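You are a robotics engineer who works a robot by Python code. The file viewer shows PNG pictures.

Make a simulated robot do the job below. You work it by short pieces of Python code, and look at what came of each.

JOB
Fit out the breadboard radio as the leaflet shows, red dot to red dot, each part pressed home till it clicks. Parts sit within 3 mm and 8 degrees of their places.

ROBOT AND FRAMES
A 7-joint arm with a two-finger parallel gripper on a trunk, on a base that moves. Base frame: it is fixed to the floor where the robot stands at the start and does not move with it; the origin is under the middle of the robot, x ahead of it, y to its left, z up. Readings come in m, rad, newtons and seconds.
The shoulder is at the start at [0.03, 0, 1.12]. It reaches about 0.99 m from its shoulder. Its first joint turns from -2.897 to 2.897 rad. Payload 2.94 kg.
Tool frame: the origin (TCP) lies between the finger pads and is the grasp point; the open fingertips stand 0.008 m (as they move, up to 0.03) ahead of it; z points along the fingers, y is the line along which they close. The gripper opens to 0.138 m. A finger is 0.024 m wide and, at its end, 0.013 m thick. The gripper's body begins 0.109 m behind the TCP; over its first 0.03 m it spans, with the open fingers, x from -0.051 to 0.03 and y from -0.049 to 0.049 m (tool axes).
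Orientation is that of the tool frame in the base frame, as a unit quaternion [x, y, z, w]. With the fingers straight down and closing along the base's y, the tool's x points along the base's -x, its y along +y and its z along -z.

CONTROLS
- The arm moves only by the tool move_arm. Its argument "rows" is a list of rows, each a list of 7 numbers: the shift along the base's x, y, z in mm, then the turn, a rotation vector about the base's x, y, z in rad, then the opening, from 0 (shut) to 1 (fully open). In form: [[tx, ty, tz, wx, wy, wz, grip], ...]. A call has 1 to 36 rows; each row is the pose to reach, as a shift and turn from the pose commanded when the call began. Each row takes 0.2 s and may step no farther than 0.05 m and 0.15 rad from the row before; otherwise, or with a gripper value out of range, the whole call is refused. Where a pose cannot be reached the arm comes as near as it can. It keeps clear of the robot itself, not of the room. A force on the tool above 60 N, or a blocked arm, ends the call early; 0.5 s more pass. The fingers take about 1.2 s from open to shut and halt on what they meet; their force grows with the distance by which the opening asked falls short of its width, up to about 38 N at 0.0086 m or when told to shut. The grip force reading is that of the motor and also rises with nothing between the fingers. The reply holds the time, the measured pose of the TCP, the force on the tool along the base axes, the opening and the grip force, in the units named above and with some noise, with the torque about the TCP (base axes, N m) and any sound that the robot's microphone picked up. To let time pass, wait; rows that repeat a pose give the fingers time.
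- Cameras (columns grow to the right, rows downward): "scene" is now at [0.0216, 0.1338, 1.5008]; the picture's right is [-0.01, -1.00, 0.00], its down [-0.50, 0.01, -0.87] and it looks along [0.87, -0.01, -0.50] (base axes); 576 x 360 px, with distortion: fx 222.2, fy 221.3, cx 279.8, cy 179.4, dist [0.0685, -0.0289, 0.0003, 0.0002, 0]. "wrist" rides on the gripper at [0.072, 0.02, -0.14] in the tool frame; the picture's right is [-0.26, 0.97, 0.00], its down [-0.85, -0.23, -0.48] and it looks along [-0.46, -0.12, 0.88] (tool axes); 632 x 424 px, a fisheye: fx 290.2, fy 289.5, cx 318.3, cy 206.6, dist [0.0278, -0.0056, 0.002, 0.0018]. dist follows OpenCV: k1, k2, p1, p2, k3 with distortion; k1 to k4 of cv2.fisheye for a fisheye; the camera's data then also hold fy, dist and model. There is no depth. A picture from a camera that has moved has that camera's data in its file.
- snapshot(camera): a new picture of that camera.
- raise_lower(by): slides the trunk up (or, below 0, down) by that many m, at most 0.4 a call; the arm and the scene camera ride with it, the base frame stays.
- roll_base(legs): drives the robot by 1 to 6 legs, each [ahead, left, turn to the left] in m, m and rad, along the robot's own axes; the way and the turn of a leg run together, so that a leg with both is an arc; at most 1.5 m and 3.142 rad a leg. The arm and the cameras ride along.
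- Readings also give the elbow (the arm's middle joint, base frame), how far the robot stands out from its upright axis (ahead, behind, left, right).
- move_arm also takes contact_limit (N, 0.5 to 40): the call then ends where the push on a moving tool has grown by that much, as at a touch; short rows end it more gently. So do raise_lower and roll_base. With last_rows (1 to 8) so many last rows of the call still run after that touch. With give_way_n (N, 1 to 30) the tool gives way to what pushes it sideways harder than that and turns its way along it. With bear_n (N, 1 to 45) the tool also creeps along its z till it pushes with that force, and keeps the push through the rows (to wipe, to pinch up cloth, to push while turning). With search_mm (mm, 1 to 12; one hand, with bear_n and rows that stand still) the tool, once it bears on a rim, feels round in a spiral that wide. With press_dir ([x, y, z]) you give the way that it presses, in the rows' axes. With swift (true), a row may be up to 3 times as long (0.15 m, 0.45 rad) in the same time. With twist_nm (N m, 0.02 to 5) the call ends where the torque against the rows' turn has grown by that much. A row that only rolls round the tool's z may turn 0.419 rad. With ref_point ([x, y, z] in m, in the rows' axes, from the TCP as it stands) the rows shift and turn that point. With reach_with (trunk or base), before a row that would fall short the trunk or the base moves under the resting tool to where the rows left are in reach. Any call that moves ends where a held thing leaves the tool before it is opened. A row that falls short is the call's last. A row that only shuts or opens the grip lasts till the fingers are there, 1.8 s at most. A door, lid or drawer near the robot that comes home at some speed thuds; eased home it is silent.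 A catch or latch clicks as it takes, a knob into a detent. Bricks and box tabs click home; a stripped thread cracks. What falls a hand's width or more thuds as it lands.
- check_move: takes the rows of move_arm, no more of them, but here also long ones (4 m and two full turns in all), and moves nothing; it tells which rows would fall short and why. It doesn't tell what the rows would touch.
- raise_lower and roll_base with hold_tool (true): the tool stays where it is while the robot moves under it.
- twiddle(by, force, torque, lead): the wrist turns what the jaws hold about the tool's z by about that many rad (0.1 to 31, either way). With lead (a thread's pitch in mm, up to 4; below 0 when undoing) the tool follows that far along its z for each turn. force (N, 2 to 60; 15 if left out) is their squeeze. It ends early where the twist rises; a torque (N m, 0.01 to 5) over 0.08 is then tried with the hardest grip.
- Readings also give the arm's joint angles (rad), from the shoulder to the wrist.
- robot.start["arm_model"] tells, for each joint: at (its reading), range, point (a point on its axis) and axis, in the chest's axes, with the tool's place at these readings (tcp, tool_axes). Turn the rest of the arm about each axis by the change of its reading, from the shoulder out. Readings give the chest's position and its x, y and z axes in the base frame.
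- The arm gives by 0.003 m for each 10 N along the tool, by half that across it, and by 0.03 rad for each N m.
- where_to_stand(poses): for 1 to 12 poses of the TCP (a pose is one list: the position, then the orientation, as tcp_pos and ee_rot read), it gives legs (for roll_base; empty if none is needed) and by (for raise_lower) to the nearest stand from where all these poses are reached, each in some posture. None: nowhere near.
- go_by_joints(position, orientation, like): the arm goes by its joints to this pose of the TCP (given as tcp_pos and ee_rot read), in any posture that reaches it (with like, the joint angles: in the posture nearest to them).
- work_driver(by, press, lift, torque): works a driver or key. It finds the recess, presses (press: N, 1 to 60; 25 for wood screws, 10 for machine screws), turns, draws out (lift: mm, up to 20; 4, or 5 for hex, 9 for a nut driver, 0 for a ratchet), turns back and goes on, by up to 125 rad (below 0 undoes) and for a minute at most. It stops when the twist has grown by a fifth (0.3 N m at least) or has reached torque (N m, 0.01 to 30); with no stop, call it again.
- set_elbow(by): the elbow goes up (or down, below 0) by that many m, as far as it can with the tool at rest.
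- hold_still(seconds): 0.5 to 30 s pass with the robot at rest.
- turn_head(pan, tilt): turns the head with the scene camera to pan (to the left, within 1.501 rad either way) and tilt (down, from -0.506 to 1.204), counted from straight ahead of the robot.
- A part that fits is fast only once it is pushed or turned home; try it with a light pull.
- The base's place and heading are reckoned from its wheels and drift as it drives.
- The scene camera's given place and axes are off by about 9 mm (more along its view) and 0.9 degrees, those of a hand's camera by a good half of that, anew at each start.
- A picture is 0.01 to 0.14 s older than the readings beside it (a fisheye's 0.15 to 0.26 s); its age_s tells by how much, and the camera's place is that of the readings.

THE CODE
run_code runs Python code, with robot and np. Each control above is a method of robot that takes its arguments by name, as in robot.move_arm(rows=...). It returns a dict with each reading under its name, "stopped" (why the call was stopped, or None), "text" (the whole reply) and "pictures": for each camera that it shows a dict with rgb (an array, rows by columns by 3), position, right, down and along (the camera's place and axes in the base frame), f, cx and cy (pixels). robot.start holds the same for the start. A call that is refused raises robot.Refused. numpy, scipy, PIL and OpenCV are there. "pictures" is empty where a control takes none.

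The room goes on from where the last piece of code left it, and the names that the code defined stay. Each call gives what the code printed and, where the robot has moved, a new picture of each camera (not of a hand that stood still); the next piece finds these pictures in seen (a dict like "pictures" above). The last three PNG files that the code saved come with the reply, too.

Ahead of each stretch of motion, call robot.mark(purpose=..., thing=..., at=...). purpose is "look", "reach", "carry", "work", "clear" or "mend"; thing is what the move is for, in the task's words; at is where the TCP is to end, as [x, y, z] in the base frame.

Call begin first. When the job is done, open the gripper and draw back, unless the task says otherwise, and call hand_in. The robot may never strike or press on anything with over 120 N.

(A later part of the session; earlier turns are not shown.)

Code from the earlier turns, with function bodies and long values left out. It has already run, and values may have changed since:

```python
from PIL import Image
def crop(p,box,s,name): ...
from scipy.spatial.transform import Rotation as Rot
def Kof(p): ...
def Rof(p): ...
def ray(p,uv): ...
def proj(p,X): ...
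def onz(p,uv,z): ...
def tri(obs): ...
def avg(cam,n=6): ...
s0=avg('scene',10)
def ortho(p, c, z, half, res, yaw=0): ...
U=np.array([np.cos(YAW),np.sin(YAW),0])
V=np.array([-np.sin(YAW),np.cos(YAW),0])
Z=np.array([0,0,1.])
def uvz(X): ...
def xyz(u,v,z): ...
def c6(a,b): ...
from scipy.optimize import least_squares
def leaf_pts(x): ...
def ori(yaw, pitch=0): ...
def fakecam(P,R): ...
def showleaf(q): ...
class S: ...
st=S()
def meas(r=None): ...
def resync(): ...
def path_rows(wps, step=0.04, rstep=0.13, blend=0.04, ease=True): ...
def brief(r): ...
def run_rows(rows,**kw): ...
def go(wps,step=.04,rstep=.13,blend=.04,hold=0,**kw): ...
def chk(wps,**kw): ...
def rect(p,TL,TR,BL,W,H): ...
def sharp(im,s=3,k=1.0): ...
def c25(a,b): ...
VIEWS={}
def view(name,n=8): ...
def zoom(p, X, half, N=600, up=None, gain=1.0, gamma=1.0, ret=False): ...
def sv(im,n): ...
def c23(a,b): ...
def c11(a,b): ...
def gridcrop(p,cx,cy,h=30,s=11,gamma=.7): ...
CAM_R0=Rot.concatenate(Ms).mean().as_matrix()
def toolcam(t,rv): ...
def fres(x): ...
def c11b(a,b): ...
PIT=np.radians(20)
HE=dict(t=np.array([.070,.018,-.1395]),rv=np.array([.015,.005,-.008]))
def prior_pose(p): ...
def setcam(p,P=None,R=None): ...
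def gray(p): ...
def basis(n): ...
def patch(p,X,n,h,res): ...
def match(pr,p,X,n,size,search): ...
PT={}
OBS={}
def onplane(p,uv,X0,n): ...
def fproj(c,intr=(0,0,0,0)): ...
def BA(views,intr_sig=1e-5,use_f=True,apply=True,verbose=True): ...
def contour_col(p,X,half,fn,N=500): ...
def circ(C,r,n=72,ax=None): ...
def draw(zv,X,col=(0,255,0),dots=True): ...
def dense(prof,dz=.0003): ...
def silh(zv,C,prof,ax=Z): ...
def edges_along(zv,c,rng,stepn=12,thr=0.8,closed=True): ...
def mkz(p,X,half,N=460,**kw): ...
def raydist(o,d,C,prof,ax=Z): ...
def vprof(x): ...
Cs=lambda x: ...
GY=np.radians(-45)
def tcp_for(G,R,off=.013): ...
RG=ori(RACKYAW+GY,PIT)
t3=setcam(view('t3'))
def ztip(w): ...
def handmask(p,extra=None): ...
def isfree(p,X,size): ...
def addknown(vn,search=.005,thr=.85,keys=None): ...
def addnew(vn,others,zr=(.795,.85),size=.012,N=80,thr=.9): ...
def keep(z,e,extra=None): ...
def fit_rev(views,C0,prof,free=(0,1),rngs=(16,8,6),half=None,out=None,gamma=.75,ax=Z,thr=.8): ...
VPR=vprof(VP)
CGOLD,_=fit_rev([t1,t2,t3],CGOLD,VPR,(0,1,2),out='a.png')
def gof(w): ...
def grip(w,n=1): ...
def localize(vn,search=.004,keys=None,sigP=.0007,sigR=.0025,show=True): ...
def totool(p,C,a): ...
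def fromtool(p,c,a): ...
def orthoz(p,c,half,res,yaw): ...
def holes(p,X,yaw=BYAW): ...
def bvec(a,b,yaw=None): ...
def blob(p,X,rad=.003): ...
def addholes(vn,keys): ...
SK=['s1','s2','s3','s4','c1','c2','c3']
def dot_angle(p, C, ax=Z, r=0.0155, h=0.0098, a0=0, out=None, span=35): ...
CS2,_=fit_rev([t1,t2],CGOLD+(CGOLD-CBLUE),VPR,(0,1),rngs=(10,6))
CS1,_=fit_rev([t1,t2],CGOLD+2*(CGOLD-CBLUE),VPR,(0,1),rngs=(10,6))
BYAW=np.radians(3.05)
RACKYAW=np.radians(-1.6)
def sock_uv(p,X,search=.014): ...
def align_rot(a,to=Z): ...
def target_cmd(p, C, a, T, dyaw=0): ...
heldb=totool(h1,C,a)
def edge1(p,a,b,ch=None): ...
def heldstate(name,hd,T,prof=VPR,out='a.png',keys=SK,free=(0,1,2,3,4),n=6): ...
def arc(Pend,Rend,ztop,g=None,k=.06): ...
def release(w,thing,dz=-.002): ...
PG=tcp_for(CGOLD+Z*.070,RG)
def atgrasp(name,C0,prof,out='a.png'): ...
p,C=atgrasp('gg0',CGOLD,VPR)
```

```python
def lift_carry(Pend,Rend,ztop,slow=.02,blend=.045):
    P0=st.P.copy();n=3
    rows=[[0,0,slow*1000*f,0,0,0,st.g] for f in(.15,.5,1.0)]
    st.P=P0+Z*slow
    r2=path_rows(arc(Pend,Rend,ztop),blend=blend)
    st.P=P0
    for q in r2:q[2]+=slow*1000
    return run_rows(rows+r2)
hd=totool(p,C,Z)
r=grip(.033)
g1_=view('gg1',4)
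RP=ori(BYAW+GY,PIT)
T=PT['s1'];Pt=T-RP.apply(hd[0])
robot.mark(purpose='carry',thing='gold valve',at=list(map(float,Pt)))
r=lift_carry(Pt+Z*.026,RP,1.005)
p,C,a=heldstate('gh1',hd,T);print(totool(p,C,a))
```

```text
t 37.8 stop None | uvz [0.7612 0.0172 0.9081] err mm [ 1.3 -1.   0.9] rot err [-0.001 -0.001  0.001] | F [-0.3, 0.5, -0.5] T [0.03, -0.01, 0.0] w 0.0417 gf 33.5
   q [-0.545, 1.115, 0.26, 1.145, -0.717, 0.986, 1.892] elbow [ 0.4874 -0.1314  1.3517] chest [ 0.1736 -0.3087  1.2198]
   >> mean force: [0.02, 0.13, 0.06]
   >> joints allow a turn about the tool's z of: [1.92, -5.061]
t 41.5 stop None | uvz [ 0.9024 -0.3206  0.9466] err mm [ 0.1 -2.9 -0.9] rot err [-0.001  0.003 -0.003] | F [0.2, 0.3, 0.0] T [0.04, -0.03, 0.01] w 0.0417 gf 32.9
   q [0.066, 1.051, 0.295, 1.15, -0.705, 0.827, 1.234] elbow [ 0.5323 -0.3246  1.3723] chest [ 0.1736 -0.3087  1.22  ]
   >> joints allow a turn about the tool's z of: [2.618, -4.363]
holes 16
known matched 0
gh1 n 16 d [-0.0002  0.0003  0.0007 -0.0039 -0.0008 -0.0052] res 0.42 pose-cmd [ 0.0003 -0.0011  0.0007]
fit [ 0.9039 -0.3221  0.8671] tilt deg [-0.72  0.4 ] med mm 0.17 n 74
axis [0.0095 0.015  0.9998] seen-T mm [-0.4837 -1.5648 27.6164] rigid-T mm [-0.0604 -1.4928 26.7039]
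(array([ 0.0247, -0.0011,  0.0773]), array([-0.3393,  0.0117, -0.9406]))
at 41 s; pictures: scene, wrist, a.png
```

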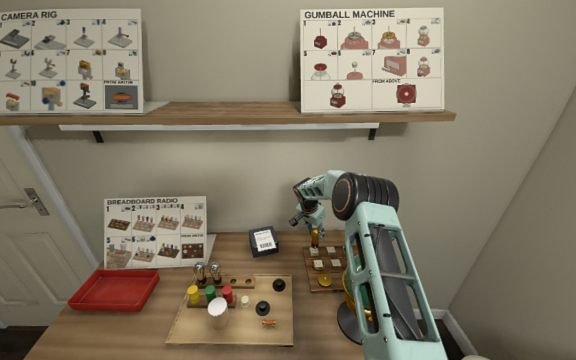

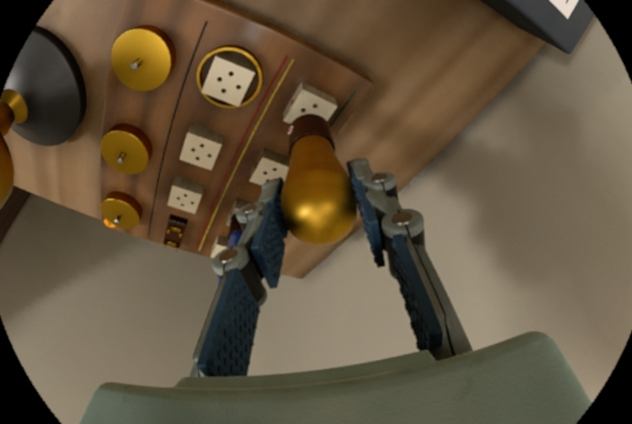

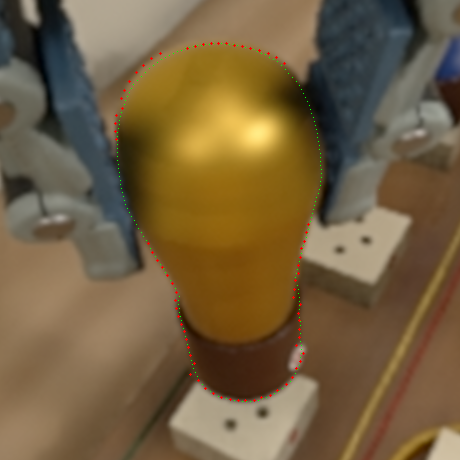

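```python
def boardBA(views,he=False):
    global BYAW
    O=[(SK.index(k[1:3]),'lrbf'.index(k[3]),views.index(v),*OBS[k][v][0]) for k in OBS if k[0]=='H' for v in OBS[k] if v in views];O=np.array(O)
    si,hi,vi=O[:,:3].T.astype(int);nv=len(views)
    pr=[prior_pose(VIEWS[v]) for v in views];P0=np.array([a for a,b in pr]);R0s=Rot.concatenate([b for a,b in pr])
    def res(x,parts=False):
        Cs=np.c_[x[:14].reshape(7,2),np.full(7,x[14])];yaw=x[15];o=np.array([bvec(0,x[16],yaw),bvec(0,-x[16],yaw),bvec(x[17],0,yaw),bvec(x[18],0,yaw)])
        dp=x[19:].reshape(nv,6);Rs=(Rot.from_rotvec(dp[:,3:])*R0s).as_matrix();C=P0+dp[:,:3]+Rs@HE['t'];M=Rs@(CAM_R0@Rot.from_rotvec(HE['rv']).as_matrix())
        e=fproj(np.einsum('ni,nij->nj',Cs[si]+o[hi]-C[vi],M[vi]))-O[:,3:]
        if parts: return Cs,o,dp,e
        row=[(Cs[i]-Cs[0])@bvec(1,0,yaw)/.0001 for i in(1,2,3)]+[(Cs[i]-Cs[4])@bvec(1,0,yaw)/.0001 for i in(5,6)]
        return np.r_[e.ravel()/.15,row,dp[:,:3].ravel()/.0008,dp[:,3:].ravel()/.0025,(x[14]-.839)/.002]
    x0=np.r_[np.ravel([PT[k][:2] for k in SK]),PT['s2'][2],BYAW,.008,.0096,-.0065,np.zeros(6*nv)]
    r=least_squares(res,x0,x_scale=.001,loss='soft_l1');Cs,o,dp,e=res(r.x,True);BYAW=r.x[15]
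    for i,k in enumerate(SK):
        PT[k]=Cs[i]
        for j,h in enumerate('lrbf'): PT['H'+k+h]=Cs[i]+o[j]
    for i,v in enumerate(views): setcam(VIEWS[v],P0[i]+dp[i,:3],Rot.from_rotvec(dp[i,3:])*R0s[i])
    print('yaw',np.degrees(BYAW),r.x[16:19],'rms',e.std());print(np.array([uvz(c) for c in Cs]));print(dp)
boardBA(['h1','h2','h3','gh1'])
p=VIEWS['gh1'];C0,a0=fromtool(p,*hd)
C,a=fit_rev([p],C0,VPR,(0,1,3,4),ax=a0,rngs=(10,6,6));print('axis',uvz(a),uvz(C-PT['s1'])*1000)
```

```text
yaw 3.0700135983566526 [ 0.008   0.0097 -0.0065] rms 0.05451639551926893
[[ 0.9058 -0.3209  0.8379]
 [ 0.9099 -0.397   0.8379]
 [ 0.9139 -0.4731  0.8379]
 [ 0.918  -0.5493  0.8379]
 [ 0.8339 -0.3289  0.8379]
 [ 0.8379 -0.404   0.8379]
 [ 0.8417 -0.4742  0.8379]]
[[ 0.0009  0.0001  0.      0.0004  0.     -0.0001]
 [-0.0009  0.0003 -0.0001 -0.0002 -0.0008  0.0006]
 [-0.     -0.0002  0.0001  0.      0.      0.0003]
 [ 0.     -0.0002  0.0001 -0.0013  0.0004 -0.0009]]
fit [ 0.9042 -0.3227  0.8656] tilt deg [-0.21  0.73] med mm 0.17 n 69
axis [0.0151 0.0031 0.9999] [-1.5978 -1.8409 27.6293]
at 41 s; pictures: none, as the robot has not moved
```

```python
def insert(p,C,a,T,thing,clear=.019,dyaw=0,limit=4,over=.0015):
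    Pt,Rt=target_cmd(p,C,a,T,dyaw);st.Pt=Pt
    robot.mark(purpose='carry',thing=thing,at=list(map(float,Pt)))
    r=go([(Pt+Z*clear,Rt,None),(Pt-Z*over,None,None)],step=.003,blend=.001,contact_limit=limit)
    h=meas()[0][2]-Pt[2];print('height over seat mm',round(h*1000,1));return h<.003
def press_pull(thing,depth=.0075,pull=.0026,limit=20):
    robot.mark(purpose='work',thing=thing,at=list(map(float,st.Pt)))
    r=go([(np.r_[st.P[:2],st.Pt[2]-depth],None,None)],step=.0012,contact_limit=limit)
    if 'heard' not in r['text']: print('NO CLICK');return False
    z=meas()[0][2]
    r=go([(np.r_[st.P[:2],z+pull],None,None)],step=.003,hold=2)
    print('pull',r['mean force'],'rose mm',(meas()[0][2]-z)*1000);return True
a_=xyz(.009,.007,1);a_/=np.linalg.norm(a_)
hd=totool(p,C,a_)
if insert(p,C,a_,PT['s1'],'gold valve'): press_pull('gold valve')
p,C,a=heldstate('gh2',hd,PT['s1'])
```

```text
t 44.5 stop stopped in row 11: the force on the tool changed by as much as was asked; the commanded pose now lies on the row's line, as far along as the tool got | uvz [ 0.9034 -0.3181  0.9203] err mm [0. 0. 0.] rot err [0. 0. 0.] | F [0.7, -2.3, 0.8] T [-0.09, -0.07, 0.02] w 0.0417 gf 33.1
   q [0.045, 1.096, 0.267, 1.141, -0.717, 0.784, 1.264] elbow [ 0.5423 -0.3182  1.3537] chest [ 0.1736 -0.3089  1.2199]
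   >> joints allow a turn about the tool's z of: [2.618, -4.363]
   >> stopped in row 11: the force on the tool changed by as much as was asked; the commanded pose now lies on the row's line, as far along as the tool got
height over seat mm 0.4
t 46.3 stop None | uvz [ 0.9039 -0.3185  0.9193] err mm [ 0.5 -0.4  6.9] rot err [0.006 0.001 0.001] | F [0.2, -4.8, 12.0] T [-0.15, 0.07, 0.05] w 0.0417 gf 33.3
   q [0.049, 1.1, 0.267, 1.14, -0.716, 0.777, 1.26] elbow [ 0.5387 -0.3186  1.3543] chest [ 0.1716 -0.3094  1.2211]
   >> joints allow a turn about the tool's z of: [2.618, -4.363]
   >> heard: snap
t 47.8 stop None | uvz [ 0.9039 -0.3185  0.9193] err mm [ 0.5 -0.4 -2.6] rot err [ 0.007  0.003 -0.001] | F [3.1, -2.9, -3.5] T [0.0, -0.16, 0.01] w 0.0417 gf 33.2
   q [0.049, 1.093, 0.265, 1.15, -0.712, 0.773, 1.262] elbow [ 0.5356 -0.3209  1.3571] chest [ 0.1743 -0.3081  1.22  ]
   >> mean force: [2.6, -2.69, -3.0]
   >> joints allow a turn about the tool's z of: [2.618, -4.363]
pull [2.6, -2.69, -3.0] rose mm 0.0
holes 12
known matched 0
gh2 n 12 d [-0.0002  0.0002 -0.0003  0.0003  0.      0.0006] res 0.09 pose-cmd [ 0.0003  0.0001 -0.0025]
fit [ 0.9055 -0.3201  0.8396] tilt deg [-0.37 -0.4 ] med mm 0.21 n 73
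axis [-0.0082  0.009   0.9999] seen-T mm [-0.2245  0.7774  1.6441] rigid-T mm [ 0.419  -0.1728 -0.5514]
at 48 s; pictures: scene, wrist, a.png
```

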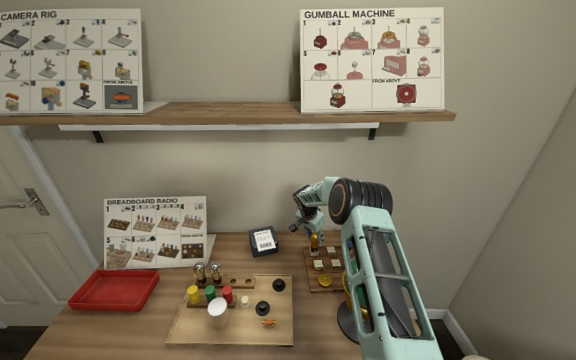

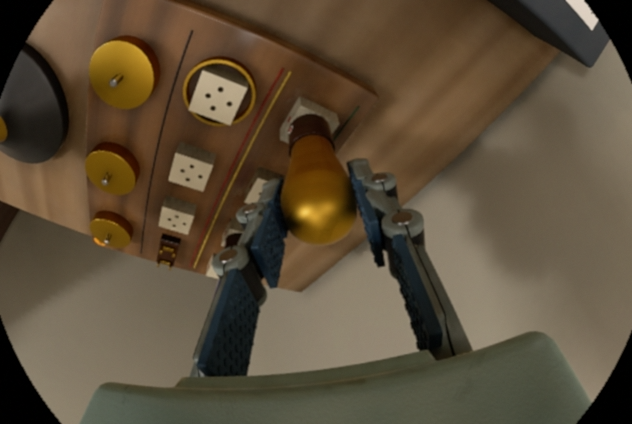

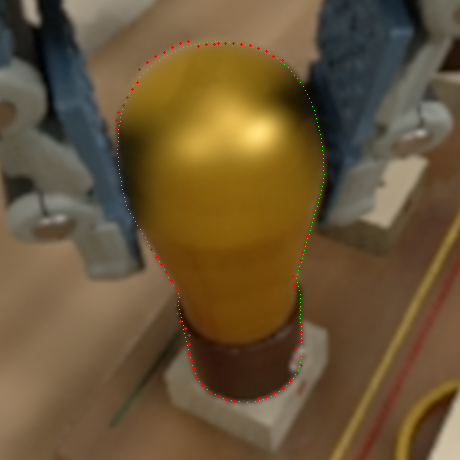

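```python
def run_rows(rows,**kw):
    r=robot.move_arm(rows=rows,**kw); st.last=r
    if r['stopped'] and "row's line" in r['stopped'] and 'last_rows' not in kw:
        A=np.array([[0]*6]+[q[:6] for q in rows]);s=np.linspace(0,len(rows),2000)
        D=np.array([np.interp(s,np.arange(len(A)),A[:,k]) for k in range(6)]).T
        j=np.linalg.norm(D[:,:3]/1000+st.P-meas()[0],axis=1).argmin()
        st.P=st.P+D[j,:3]/1000;st.R=Rot.from_rotvec(D[j,3:])*st.R
    elif r['stopped'] or any(k in kw for k in('bear_n','give_way_n')): resync()
    else:
        st.P=st.P+np.array(rows[-1][:3])/1000; st.R=Rot.from_rotvec(rows[-1][3:6])*st.R
    st.g=rows[-1][6]
    brief(r); return r
r=release(.058,'gold valve')
PG=tcp_for(CS2+Z*.070,RG)
robot.mark(purpose='reach',thing='silver valve',at=list(map(float,PG)))
r=go(arc(PG,RG,1.015,gof(.055)),blend=.05)
p,C=atgrasp('sg0',CS2,VPR)
```

```text
t 48.5 stop None | uvz [ 0.904  -0.3162  0.9197] err mm [ 0.5  1.9 -0.2] rot err [ 0.007  0.003 -0.001] | F [1.2, -1.0, 0.6] T [0.03, 0.02, 0.01] w 0.057 gf 0.2
   q [0.045, 1.094, 0.265, 1.147, -0.712, 0.775, 1.264] elbow [ 0.5386 -0.3173  1.3568] chest [ 0.174  -0.3077  1.2201]
   >> mean force: [0.07, -0.04, -0.44]
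   >> joints allow a turn about the tool's z of: [2.618, -4.363]
t 52.2 stop None | uvz [0.7636 0.0803 0.9043] err mm [ 2.1  1.9 -3. ] rot err [ 0.011 -0.001  0.005] | F [-0.3, -0.9, 0.1] T [0.0, -0.03, 0.02] w 0.0541 gf 0.0
   q [-0.635, 1.244, 0.283, 0.871, -0.693, 1.117, 1.861] elbow [ 0.4836 -0.098   1.3022] chest [ 0.174  -0.3077  1.22  ]
   >> joints allow a turn about the tool's z of: [1.222, -4.887]
known matched 14
sg0 n 14 d [ 0.0008  0.0006  0.0011  0.0017 -0.0015 -0.0004] res 0.13 pose-cmd [ 0.0023  0.0013 -0.0011]
fit [0.7645 0.0752 0.8251] tilt deg [0. 0.] med mm 0.24 n 92
in tool (array([ 0.0241, -0.0036,  0.0775]), array([-0.3405,  0.0123, -0.9402]))
at 52 s; pictures: scene, wrist, a.png
```

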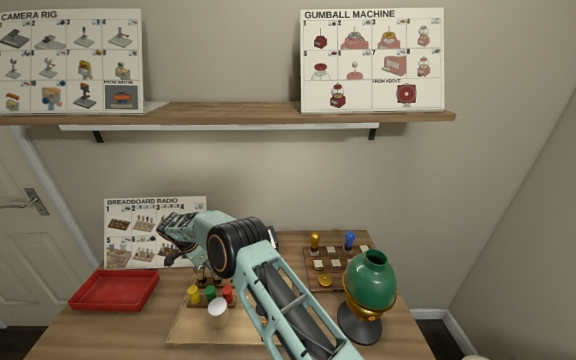

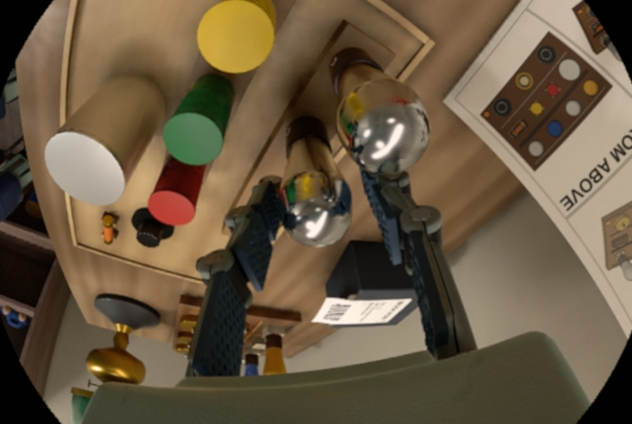

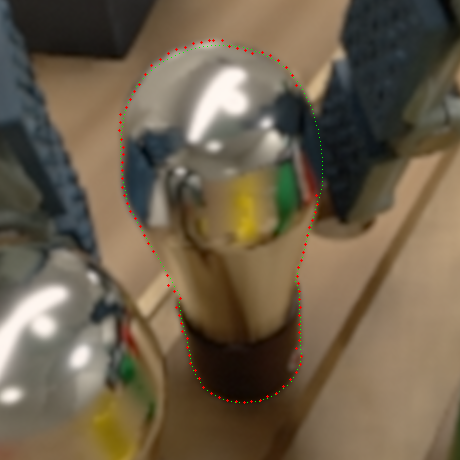

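```python
st.P,st.R=p['pose']
PG=tcp_for(CS2+Z*.070,RG)
def move_grip(P,R,w):
    d=list(map(float,np.r_[(P-st.P)*1000,(R*st.R.inv()).as_rotvec()]))
    return run_rows([d+[st.g],d+[gof(w)],d+[gof(w)]])
r=move_grip(PG,RG,.033)
p=setcam(view('sg1',6));localize('sg1');C,a=fit_rev([p],CS2,VPR,(0,1),out='b.png');hd=totool(p,C,a);print(hd)
RP=ori(BYAW+GY,PIT)
T=PT['s2'];Pt=T-RP.apply(hd[0])
robot.mark(purpose='carry',thing='silver valve',at=list(map(float,Pt)))
def lift_via(wps,slow=.02,blend=.045):
    P0=st.P.copy()
    rows=[[0,0,slow*1000*f,0,0,0,st.g] for f in(.15,.5,1.0)]
    st.P=P0+Z*slow;r2=path_rows(wps,blend=blend);st.P=P0
    for q in r2:q[2]+=slow*1000
    return run_rows(rows+r2)
r=lift_via([(np.r_[st.P[:2],1.01],st.R,None),(xyz(.82,-.34,1.02),RP,None),(np.r_[Pt[:2],1.02],RP,None),(Pt+Z*.026,RP,None)])
p,C,a=heldstate('sh1',hd,T);print(totool(p,C,a))
```

```text
t 53.4 stop None | uvz [0.7611 0.0792 0.9068] err mm [-0.4  0.8 -0.5] rot err [-0.001  0.005 -0.004] | F [0.4, 0.3, 0.5] T [0.01, -0.02, 0.02] w 0.0414 gf 33.8
   q [-0.637, 1.248, 0.283, 0.86, -0.686, 1.138, 1.859] elbow [ 0.4834 -0.0921  1.3053] chest [ 0.174  -0.3077  1.22  ]
   >> mean force: [0.25, 0.28, 0.51]
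   >> joints allow a turn about the tool's z of: [1.222, -4.887]
known matched 15
sg1 n 15 d [ 0.0004  0.      0.0002 -0.0001  0.0007  0.0003] res 0.11 pose-cmd [ 0.      0.0002 -0.0004]
fit [0.7648 0.0749 0.8251] tilt deg [0. 0.] med mm 0.26 n 71
(array([ 0.023 , -0.    ,  0.0787]), array([-0.3378, -0.0017, -0.9412]))
t 58.1 stop None | uvz [ 0.9026 -0.3919  0.9454] err mm [-3.3  1.5 -0.3] rot err [-0.003  0.001 -0.004] | F [0.1, 0.7, -0.3] T [0.0, 0.0, 0.02] w 0.0414 gf 34.0
   q [0.168, 1.049, 0.272, 1.157, -0.668, 0.778, 1.108] elbow [ 0.5289 -0.3591  1.3695] chest [ 0.1739 -0.3083  1.2202]
   >> joints allow a turn about the tool's z of: [2.618, -4.363]
holes 9
known matched 0
sh1 n 9 d [-0.0008 -0.0007  0.0005 -0.002   0.001   0.0005] res 0.09 pose-cmd [-0.0026  0.001   0.0003]
fit [ 0.9069 -0.3952  0.8664] tilt deg [ 0.18 -0.53] med mm 0.17 n 72
axis [-0.0101  0.003   0.9999] seen-T mm [-2.9469  1.7757 28.4288] rigid-T mm [-2.9477  0.6517 26.2819]
(array([0.0229, 0.0008, 0.0764]), array([-0.3334, -0.0102, -0.9427]))
at 58 s; pictures: scene, wrist, b.png, a.png
```

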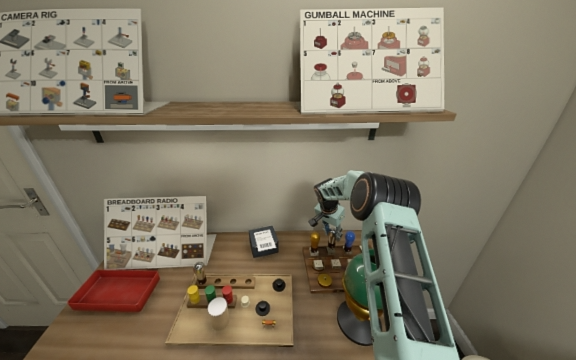

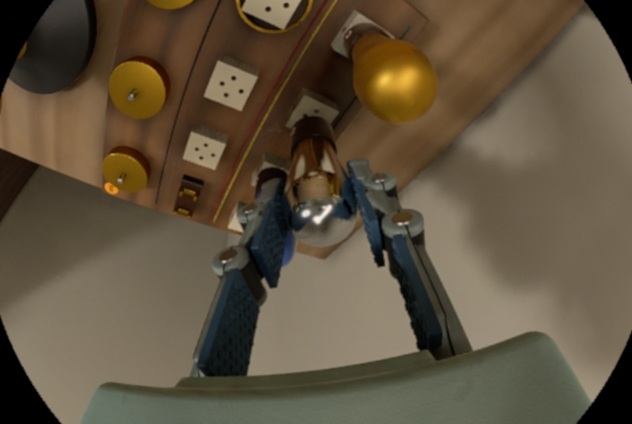

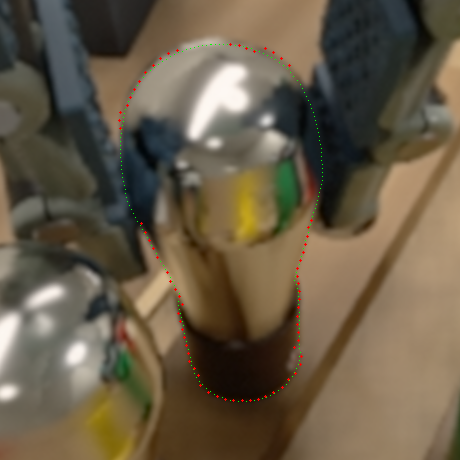

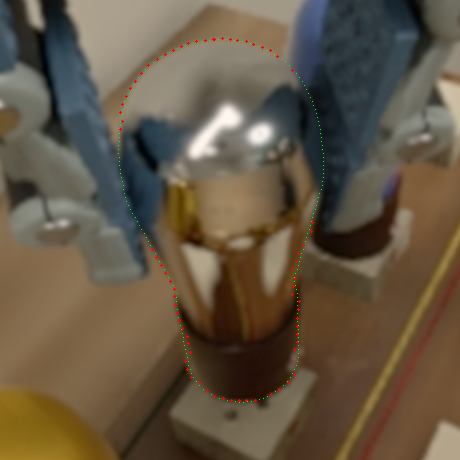

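```python
def refit(p,hd,T,prof=VPR,k=.5,out=None):
    C0,a0=fromtool(p,*hd)
    C,a=fit_rev([p],C0,prof,(0,1,3,4),ax=a0,rngs=(10,6,6),out=out);a=a0+k*(a-a0);a/=np.linalg.norm(a)
    print('axis',uvz(a),'off mm',uvz(C-T)*1000);return C,a
C,a=refit(p,hd,T);hd=totool(p,C,a)
if insert(p,C,a,T,'silver valve'): press_pull('silver valve')
p,C,a=heldstate('sh2',hd,T)
```

```text
fit [ 0.9074 -0.3959  0.8642] tilt deg [1.54 0.67] med mm 0.24 n 72
axis [ 0.0049 -0.0073  1.    ] off mm [-2.4583  1.0626 26.2819]
t 60.5 stop None | uvz [ 0.9059 -0.3944  0.9203] err mm [-2.1 -0.6  2.4] rot err [ 0.001  0.009 -0.002] | F [-1.5, -0.3, 3.9] T [-0.07, 0.01, 0.0] w 0.0414 gf 34.2
   q [0.159, 1.1, 0.255, 1.131, -0.672, 0.75, 1.114] elbow [ 0.5373 -0.3551  1.3534] chest [ 0.1735 -0.3083  1.2202]
   >> joints allow a turn about the tool's z of: [2.618, -4.363]
height over seat mm 0.9
t 62.1 stop None | uvz [ 0.9072 -0.3926  0.9189] err mm [-0.8  1.3  7. ] rot err [-0.004  0.003 -0.005] | F [1.2, 0.0, 11.9] T [-0.12, 0.08, -0.02] w 0.0414 gf 33.8
   q [0.154, 1.103, 0.25, 1.126, -0.675, 0.75, 1.119] elbow [ 0.5383 -0.3551  1.3536] chest [ 0.1733 -0.307   1.2212]
   >> joints allow a turn about the tool's z of: [2.618, -4.363]
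   >> heard: snap
t 63.6 stop None | uvz [ 0.9073 -0.3927  0.9189] err mm [-0.7  1.2 -2.6] rot err [-0.003  0.005 -0.005] | F [-0.9, 1.2, -4.3] T [0.0, -0.08, -0.05] w 0.0414 gf 34.0
   q [0.154, 1.098, 0.248, 1.134, -0.672, 0.747, 1.117] elbow [ 0.5361 -0.3549  1.355 ] chest [ 0.1744 -0.3091  1.2193]
   >> mean force: [-0.12, 1.76, -4.08]
   >> joints allow a turn about the tool's z of: [2.618, -4.363]
pull [-0.12, 1.76, -4.08] rose mm 0.0
holes 11
known matched 0
sh2 n 11 d [-0.001  -0.0002 -0.0004 -0.0001  0.0006  0.0013] res 0.09 pose-cmd [-0.0016  0.0007 -0.0019]
fit [ 0.9093 -0.3958  0.8402] tilt deg [-0.37 -0.32] med mm 0.13 n 76
axis [-0.0028  0.0027  1.    ] seen-T mm [-0.5475  1.1656  2.2499] rigid-T mm [ 0.8437  0.0233 -0.11  ]
at 64 s; pictures: scene, wrist, a.png
```

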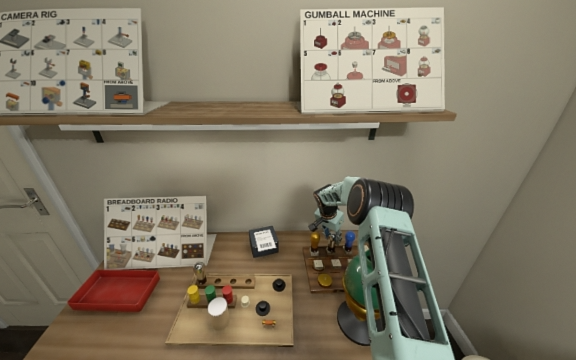

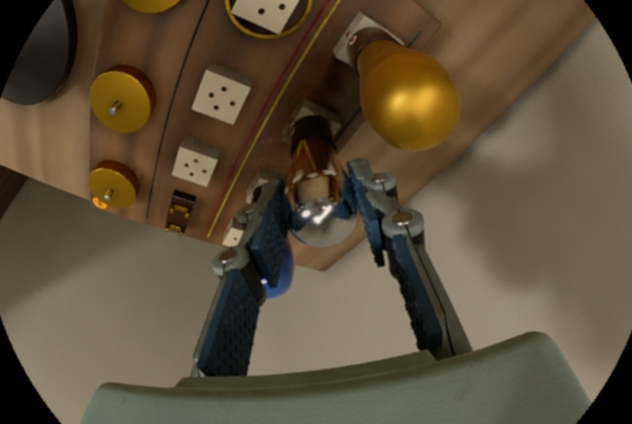

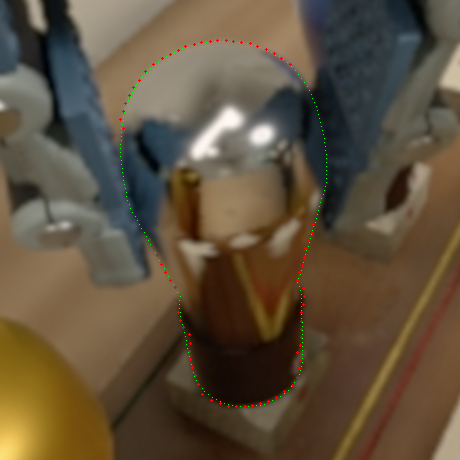

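```python
GY2=np.radians(-20);RG2=ori(RACKYAW+GY2,PIT)
PG=tcp_for(CS1+Z*.070,RG2)
r=release(.056,'silver valve')
wps=arc(PG,RG2,1.02,gof(.06))
ok=robot.check_move(rows=path_rows(wps,blend=.05))['text'];print(ok)
if ok.startswith('every'):
    robot.mark(purpose='reach',thing='silver valve',at=list(map(float,PG)))
    r=go(wps,blend=.05)
    p,C=atgrasp('tg0',CS1,VPR)
# lamp
lp=lambda r:[(r,0),(r,.006),(.012,.035)]
for rr in(.058,.062,.066):
    CL,_=fit_rev([VIEWS[k] for k in('t1','t3','gh1')],xyz(.62,-.435,.799),lp(rr),(0,1),rngs=(30,12,6),out='b.png' if rr==.062 else None,half=.09)
```

```text
t 64.3 stop None | uvz [ 0.9073 -0.3931  0.9191] err mm [-0.6  0.7 -0.4] rot err [-0.003  0.005 -0.005] | F [0.5, 0.9, 0.4] T [-0.01, 0.01, -0.03] w 0.0552 gf 0.1
   q [0.154, 1.1, 0.248, 1.131, -0.672, 0.749, 1.117] elbow [ 0.5353 -0.3545  1.3534] chest [ 0.1739 -0.3094  1.2194]
   >> mean force: [0.33, 0.17, -0.25]
   >> joints allow a turn about the tool's z of: [2.618, -4.363]
every row is in reach
t 68.8 stop None | uvz [0.7595 0.1393 0.9086] err mm [-2.6  2.3  1.1] rot err [-0.005  0.001 -0.001] | F [-0.9, 0.7, 0.5] T [-0.01, -0.05, 0.02] w 0.0579 gf 0.2
   q [-0.668, 1.265, 0.354, 0.834, -0.775, 1.047, 1.522] elbow [ 0.4773 -0.085   1.2969] chest [ 0.1737 -0.3093  1.2191]
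   >> joints allow a turn about the tool's z of: [1.571, -4.538]
known matched 24
tg0 n 24 d [-0.0003  0.0001  0.0013  0.0035 -0.0018 -0.0022] res 0.16 pose-cmd [-0.0016  0.0016  0.0017]
fit [0.7659 0.1352 0.8253] tilt deg [0. 0.] med mm 0.3 n 101
in tool (array([ 0.0229, -0.001 ,  0.081 ]), array([-0.3424, -0.0019, -0.9396]))
fit [ 0.6313 -0.426   0.799 ] tilt deg [0. 0.] med mm 1.24 n 125
fit [ 0.6315 -0.4301  0.799 ] tilt deg [0. 0.] med mm 1.06 n 134
fit [ 0.6282 -0.4336  0.799 ] tilt deg [0. 0.] med mm 1.07 n 142
at 69 s; pictures: scene, wrist, a.png, b.png
```

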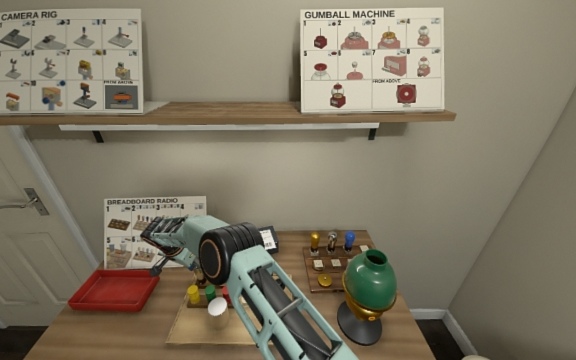

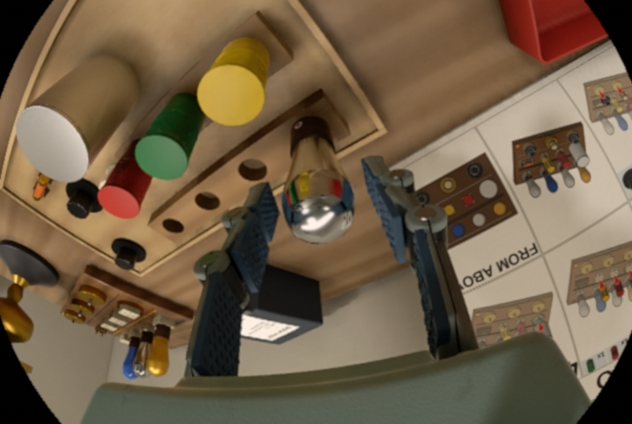

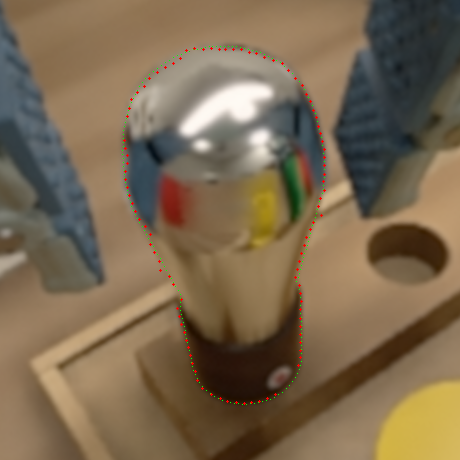

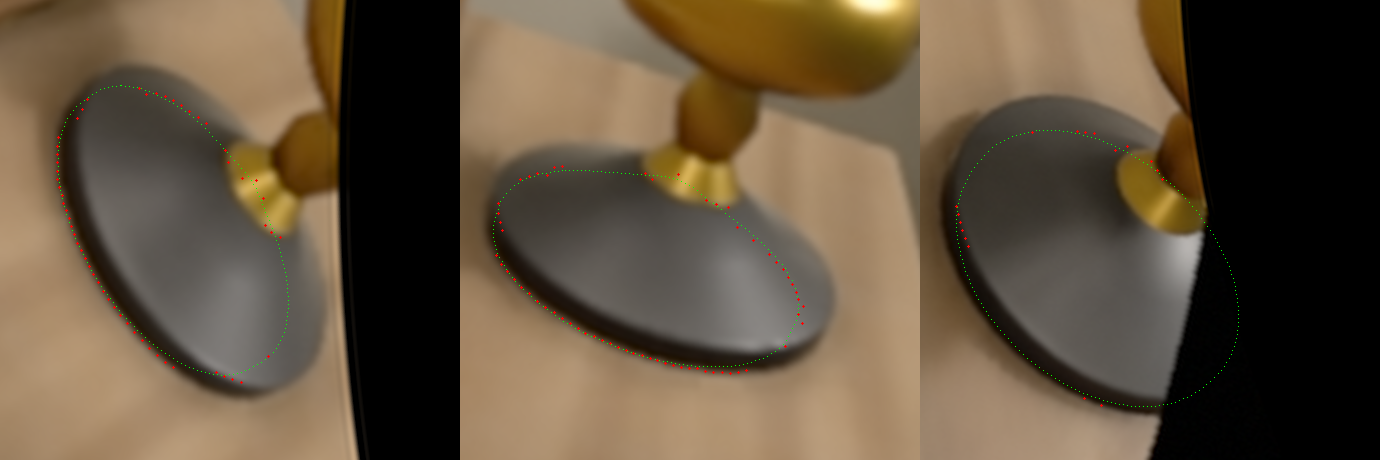

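```python
print('dot',dot_angle(p,C,r=.0162)[:2])
hd=totool(p,C,Z)
lp=lambda r:[(r,0),(r,.006),(.018,.035)]
for rr in(.068,.072,.070):
    CL,_=fit_rev([VIEWS[k] for k in('t1','t3','gh1')],xyz(.63,-.447,.80),lp(rr),(0,1,2),rngs=(25,12,6),out='b.png' if rr==.07 else None,half=.09)
def rz(p,uv,C):
    d=ray(p,uv);t=((C-p['position'])[:2]@d[:2])/(d[:2]@d[:2]);X=p['position']+t*d;return round(np.linalg.norm((X-C)[:2]),4),round(X[2],4)
for uv in[(153,790),(371,847),(158,777),(369,835),(160,805),(362,865),(150,860),(160,915),(190,950),(201,712),(358,750)]: print(uv,rz(t3,c23(*uv),CL))
Image.fromarray(zoom(t3,CL+Z*.17,(.12,.17),600,up=Z)).save('a.png')
crop(s0,(430,190,576,320),8,'c.png')
```

```text
dot (np.float64(-1.9630658960428364), np.float64(0.010261551637242886))
fit [ 0.6281 -0.438   0.8071] tilt deg [0. 0.] med mm 1.23 n 228
fit [ 0.6272 -0.4354  0.8051] tilt deg [0. 0.] med mm 0.84 n 192
fit [ 0.6281 -0.437   0.8056] tilt deg [0. 0.] med mm 1.32 n 156
(153, 790) (np.float64(0.0767), np.float64(0.9892))
(371, 847) (np.float64(0.0747), np.float64(0.9865))
(158, 777) (np.float64(0.0757), np.float64(0.9798))
(369, 835) (np.float64(0.0724), np.float64(0.9783))
(160, 805) (np.float64(0.0699), np.float64(0.9968))
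(362, 865) (np.float64(0.0701), np.float64(1.0))
(150, 860) (np.float64(0.0684), np.float64(1.0329))
(160, 915) (np.float64(0.0557), np.float64(1.0646))
(190, 950) (np.float64(0.0339), np.float64(1.0811))
(201, 712) (np.float64(0.0595), np.float64(0.9262))
(358, 750) (np.float64(0.0559), np.float64(0.9184))
at 69 s; pictures: b.png, a.png, c.png
```

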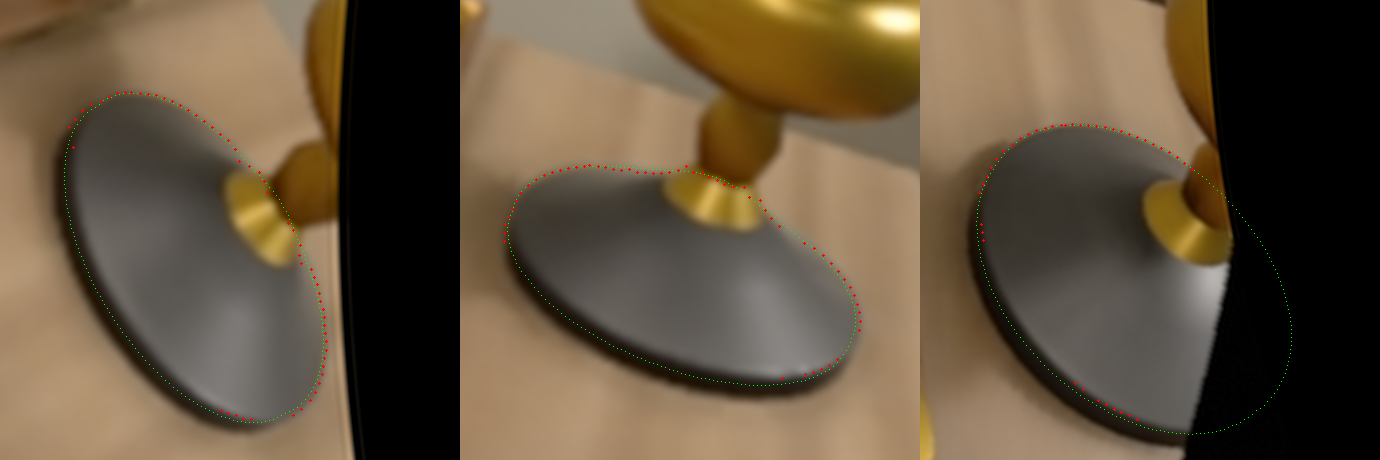

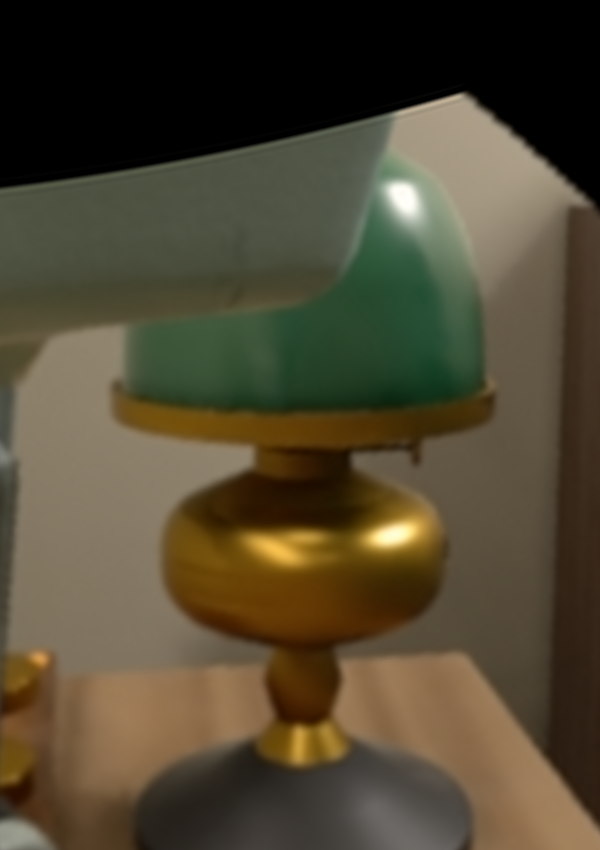

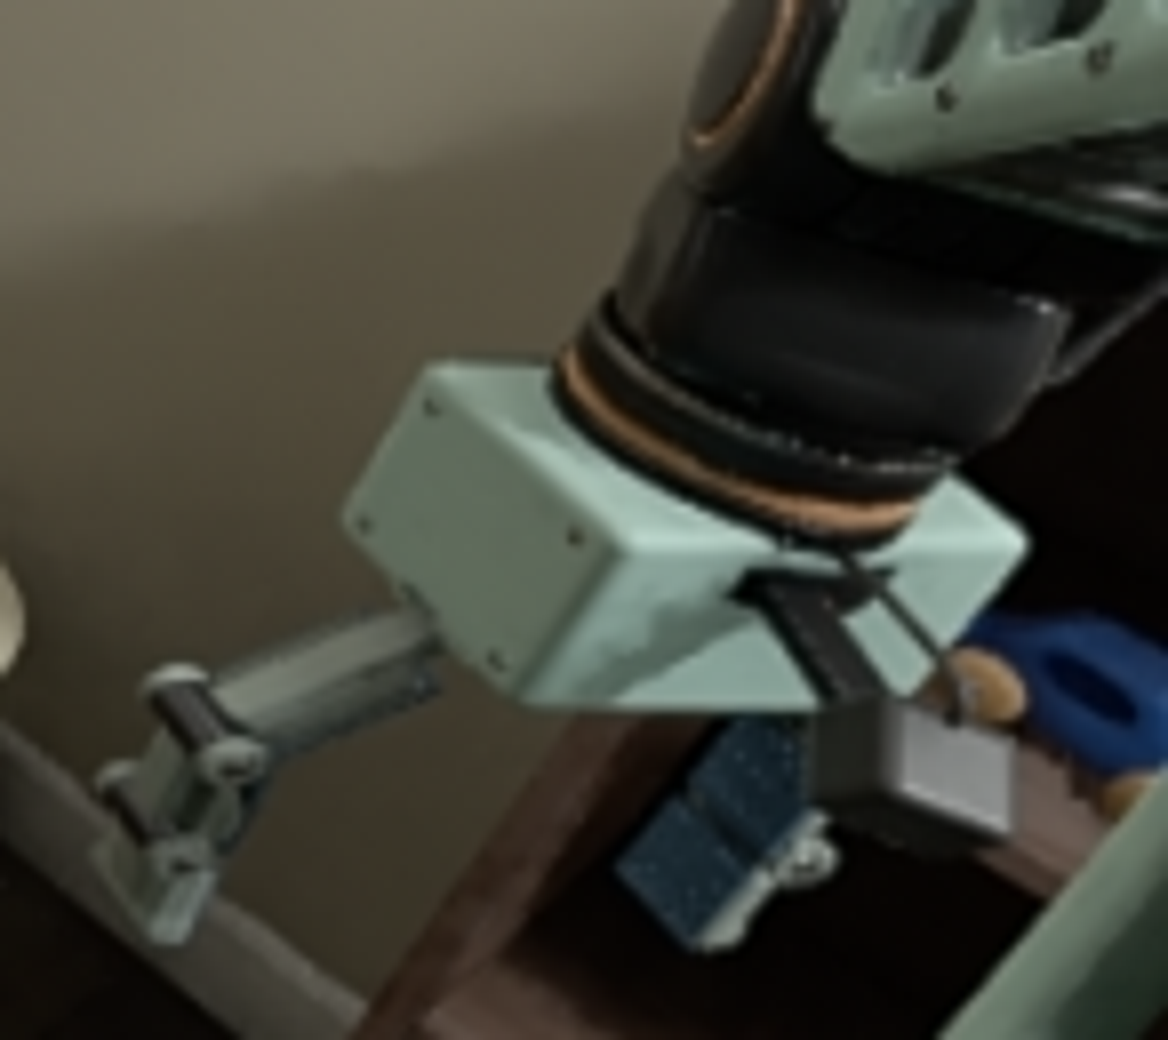

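```python
CL=xyz(.628,-.437,.80)
LAMP=[(.072,0),(.072,.01),(.02,.045),(.02,.085),(.06,.105),(.06,.145),(.025,.165),(.077,.176),(.077,.192),(.071,.194),(.07,.232),(.057,.267),(.03,.287),(.03,.315),(0,.315)]
VOB=VPR[:-1]+[(.006,.101),(0,.101)]
COIL=[(.017,0),(.017,.06),(0,.06)]
OB={'lamp':(CL,LAMP),'s1':(PT['s1'],VOB),'s2':(PT['s2'],VOB),'s3':(PT['s3'],VOB),
    'y':(xyz(.689,.137,.826),COIL),'g':(xyz(.688,.077,.826),COIL),'r':(xyz(.686,.017,.826),COIL),'can':(xyz(.617,.036,.81),[(.03,0),(.03,.095),(0,.095)])}
def boxpts(x,y,z,d=.006):
    g=[np.linspace(a,b,max(2,int(abs(b-a)/d)+1)) for a,b in(x,y,z)];X=np.array(np.meshgrid(*g,indexing='ij')).reshape(3,-1).T
    on=np.zeros(len(X),bool)
    for k in range(3): on|=(X[:,k]==g[k][0])|(X[:,k]==g[k][-1])
    return X[on]
def handpts(w):
    zt=ztip(w);P={}
    P['body']=boxpts((-.052,.031),(-.05,.05),(-.18,-.108),.008)
    P['cam']=np.vstack([boxpts((.055,.105),(0,.045),(-.178,-.128),.008),boxpts((.03,.07),(-.005,.03),(-.185,-.15),.01)])
    a=np.linspace(0,6.28,30);P['wrist']=np.vstack([np.c_[.05*np.cos(a),.05*np.sin(a),np.full(30,z)] for z in np.arange(-.325,-.18,.012)])
    f=[]
    for s in(-1,1):
        f.append(boxpts((-.012,.012),(s*w/2,s*(w/2+.013)),(zt-.075,zt),.004))
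        for zc,yc,rr,xx in((zt-.0385,.0125,.0075,.014),(zt-.08,.0125,.0085,.015)):
            f+=[np.c_[np.full(15,x),s*(w/2+yc+rr*np.cos(a[::2])),zc+rr*np.sin(a[::2])] for x in(-xx,0,xx)]
        for t in np.linspace(0,1,8): 
            yc=(w/2+.0125)*(1-t)+.025*t;f.append(np.array([[x,s*(yc+d),(zt-.08)*(1-t)-.11*t] for x in(-.014,0,.014) for d in(-.01,.008)]))
    P['finger']=np.vstack(f);return P
from scipy.spatial import cKDTree
def revdist(X,C,prof):
    pr=dense(prof);q=np.c_[np.hypot(*(X-C)[:,:2].T),X[:,2]-C[2]];d=cKDTree(pr).query(q)[0]
    ins=(q[:,1]>0)&(q[:,1]<pr[:,1].max())&(q[:,0]<np.interp(q[:,1],pr[:,1],pr[:,0]));return np.where(ins,-d,d).min()
def boxdist(X,lo,hi):
    q=np.c_[X@U,X@V,X[:,2]];return np.linalg.norm(np.maximum(0,np.maximum(np.array(lo)-q,q-np.array(hi))),axis=1).min()
BOX={'shelf':((.83,-.75,1.385),(1.1,.8,1.46)),'box':((.85,-.19,.8),(1.02,-.02,.878)),'board':((.728,-.61,.8),(.95,-.28,.822)),'tray':((.55,-.22,.79),(.81,.19,.808))}
def clear(poses,held=None,skip=(),n=5):
    best={}
    for i,(P,R,w) in enumerate(poses):
        H=handpts(w)
        if held is not None:H['held']=held
        for hn,X in H.items():
            X=P+R.apply(X)
            for k,(C,pr) in OB.items():
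                if k in skip or np.linalg.norm((X.mean(0)-C)[:2])>.25: continue
                d=revdist(X,C,pr)
                if d<best.get(k,(9,))[0]:best[k]=(d,hn,i)
            for k,(lo,hi) in BOX.items():
                if k in skip: continue
                d=boxdist(X,lo,hi)
                if d<best.get(k,(9,))[0]:best[k]=(d,hn,i)
    o=sorted(best.items(),key=lambda a:a[1][0])
    print('clear:',', '.join('%s %.0fmm(%s,%d)'%(k,d*1000,h,i) for k,(d,h,i) in o[:n]));return o[0][1][0]
def poses_of(wps,**kw):
    return [(st.P+np.array(q[:3])/1000,Rot.from_rotvec(q[3:6])*st.R,q[6]*.1396) for q in path_rows(wps,step=.015,**kw)]
def heldpts(hd,prof,pin=.015):
    c,a=hd;return np.vstack([circ(c+a*z,r,24,a) for r,z in [(.011,-pin)]+list(dense(prof)[::8])])
RP=ori(BYAW+GY2,PIT);T=PT['s4'];Pt=T-RP.apply(hd[0])
wps=[(np.r_[st.P[:2],1.02],st.R,None),(xyz(.86,-.28,1.055),RP,None),(np.r_[Pt[:2],1.055],RP,None),(Pt+Z*.026,RP,None)]
d=clear(poses_of(wps,blend=.045),heldpts(hd,VPR),skip=('tray',))
ok=robot.check_move(rows=path_rows(wps,blend=.05))['text'];print(ok,len(path_rows(wps)))
if d>.008 and ok.startswith('every'):
    r=move_grip(st.P+st.R.apply([0,-.0008,0]),st.R,.033);hd=(hd[0]+[0,.0008,0],hd[1])
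    robot.mark(purpose='carry',thing='silver valve',at=list(map(float,Pt)))
    r=lift_via(wps)
    p,C,a=heldstate('th1',hd,T);print(totool(p,C,a))
    C,a=refit(p,hd,T);print('dot',dot_angle(p,C,a,r=.0162)[:2])
```

```text
clear: shelf 8mm(wrist,47), s3 13mm(finger,60), s2 18mm(held,43), s1 23mm(held,38), board 27mm(held,60)
every row is in reach 24
at 69 s; pictures: scene, wrist
```

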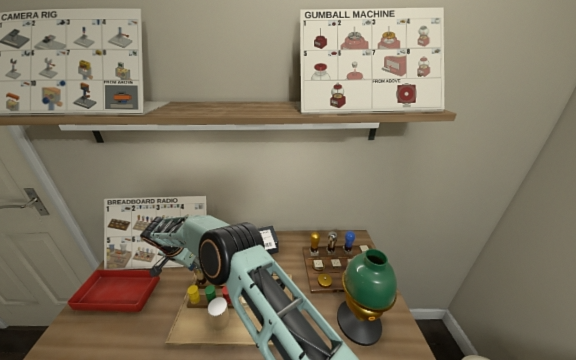

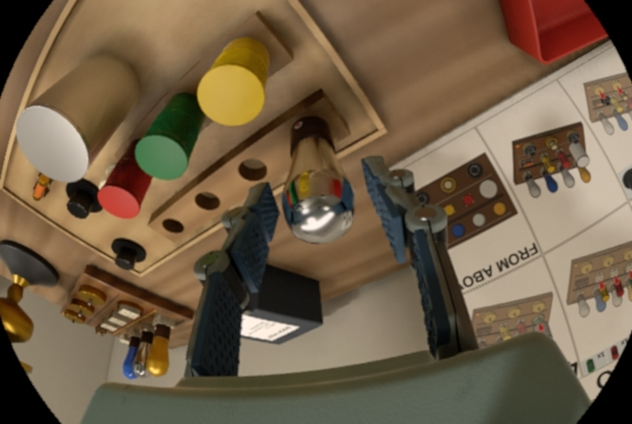

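```python
wps=[(np.r_[st.P[:2],1.01],st.R,None),(xyz(.845,-.28,1.025),RP,None),(xyz(.868,-.53,1.025),RP,None),(np.r_[Pt[:2],1.01],RP,None),(Pt+Z*.026,RP,None)]
d=clear(poses_of(wps,blend=.045),heldpts(hd,VPR),skip=('tray',))
clear([(Pt,RP,.054)])
if d>.008:
    r=move_grip(st.P+st.R.apply([0,-.0008,0]),st.R,.033);hd=(hd[0]+[0,.0008,0],hd[1])
    robot.mark(purpose='carry',thing='silver valve',at=list(map(float,Pt)))
    r=lift_via(wps)
    p,C,a=heldstate('th1',hd,T);print(totool(p,C,a))
    C,a=refit(p,hd,T);print('dot',dot_angle(p,C,a,r=.0162)[:2])
```

```text
clear: s3 13mm(finger,58), s2 19mm(held,42), s1 21mm(held,37), board 27mm(held,58), g 42mm(finger,0)
clear: s3 6mm(finger,0), board 69mm(finger,0), lamp 77mm(cam,0), s2 80mm(finger,0), shelf 141mm(wrist,0)
t 69.8 stop None | uvz [0.7587 0.1376 0.9085] err mm [-3.1  1.4  1. ] rot err [-0.005 -0.001  0.001] | F [-0.4, -0.1, 0.4] T [0.0, -0.05, 0.01] w 0.0424 gf 30.7
   q [-0.667, 1.258, 0.353, 0.848, -0.777, 1.04, 1.525] elbow [ 0.4764 -0.0849  1.2978] chest [ 0.1739 -0.3094  1.2191]
   >> mean force: [0.96, 0.15, 0.37]
   >> joints allow a turn about the tool's z of: [1.571, -4.538]
t 75.5 stop None | uvz [ 0.9081 -0.547   0.9501] err mm [-4.3 -0.5  2.2] rot err [-0.004  0.004  0.001] | F [-0.2, -0.5, -0.4] T [-0.01, 0.0, -0.01] w 0.0424 gf 31.6
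   q [0.548, 1.141, 0.489, 1.023, -0.614, 0.75, 0.279] elbow [ 0.4999 -0.4735  1.3427] chest [ 0.1738 -0.3094  1.2188]
   >> joints allow a turn about the tool's z of: [3.316, -3.491]
holes 0
known matched 0
Traceback (most recent call last):
  File "code50", line 9, in <module>
    p,C,a=heldstate('th1',hd,T);print(totool(p,C,a))
          ~~~~~~~~~^^^^^^^^^^^^
  File "code36", line 6, in heldstate
    p=setcam(view(name,n));addholes(name,keys);localize(name,keys=['s1'])
                                               ~~~~~~~~^^^^^^^^^^^^^^^^^^
  File "code28", line 9, in localize
    r=least_squares(f,np.zeros(6),x_scale=.001);f(r.x)
  File "code28", line 6, in f
    setcam(p,P0+d[:3],Rot.from_rotvec(d[3:])*R0_);e=(np.atleast_2d(proj(p,X))-uv)/.35
                                                     ~~~~~~~~~~~~~~~~~~~~~~~~^~~
ValueError: operands could not be broadcast together with shapes (0,2) (0,)
at 75 s; pictures: scene, wrist
```

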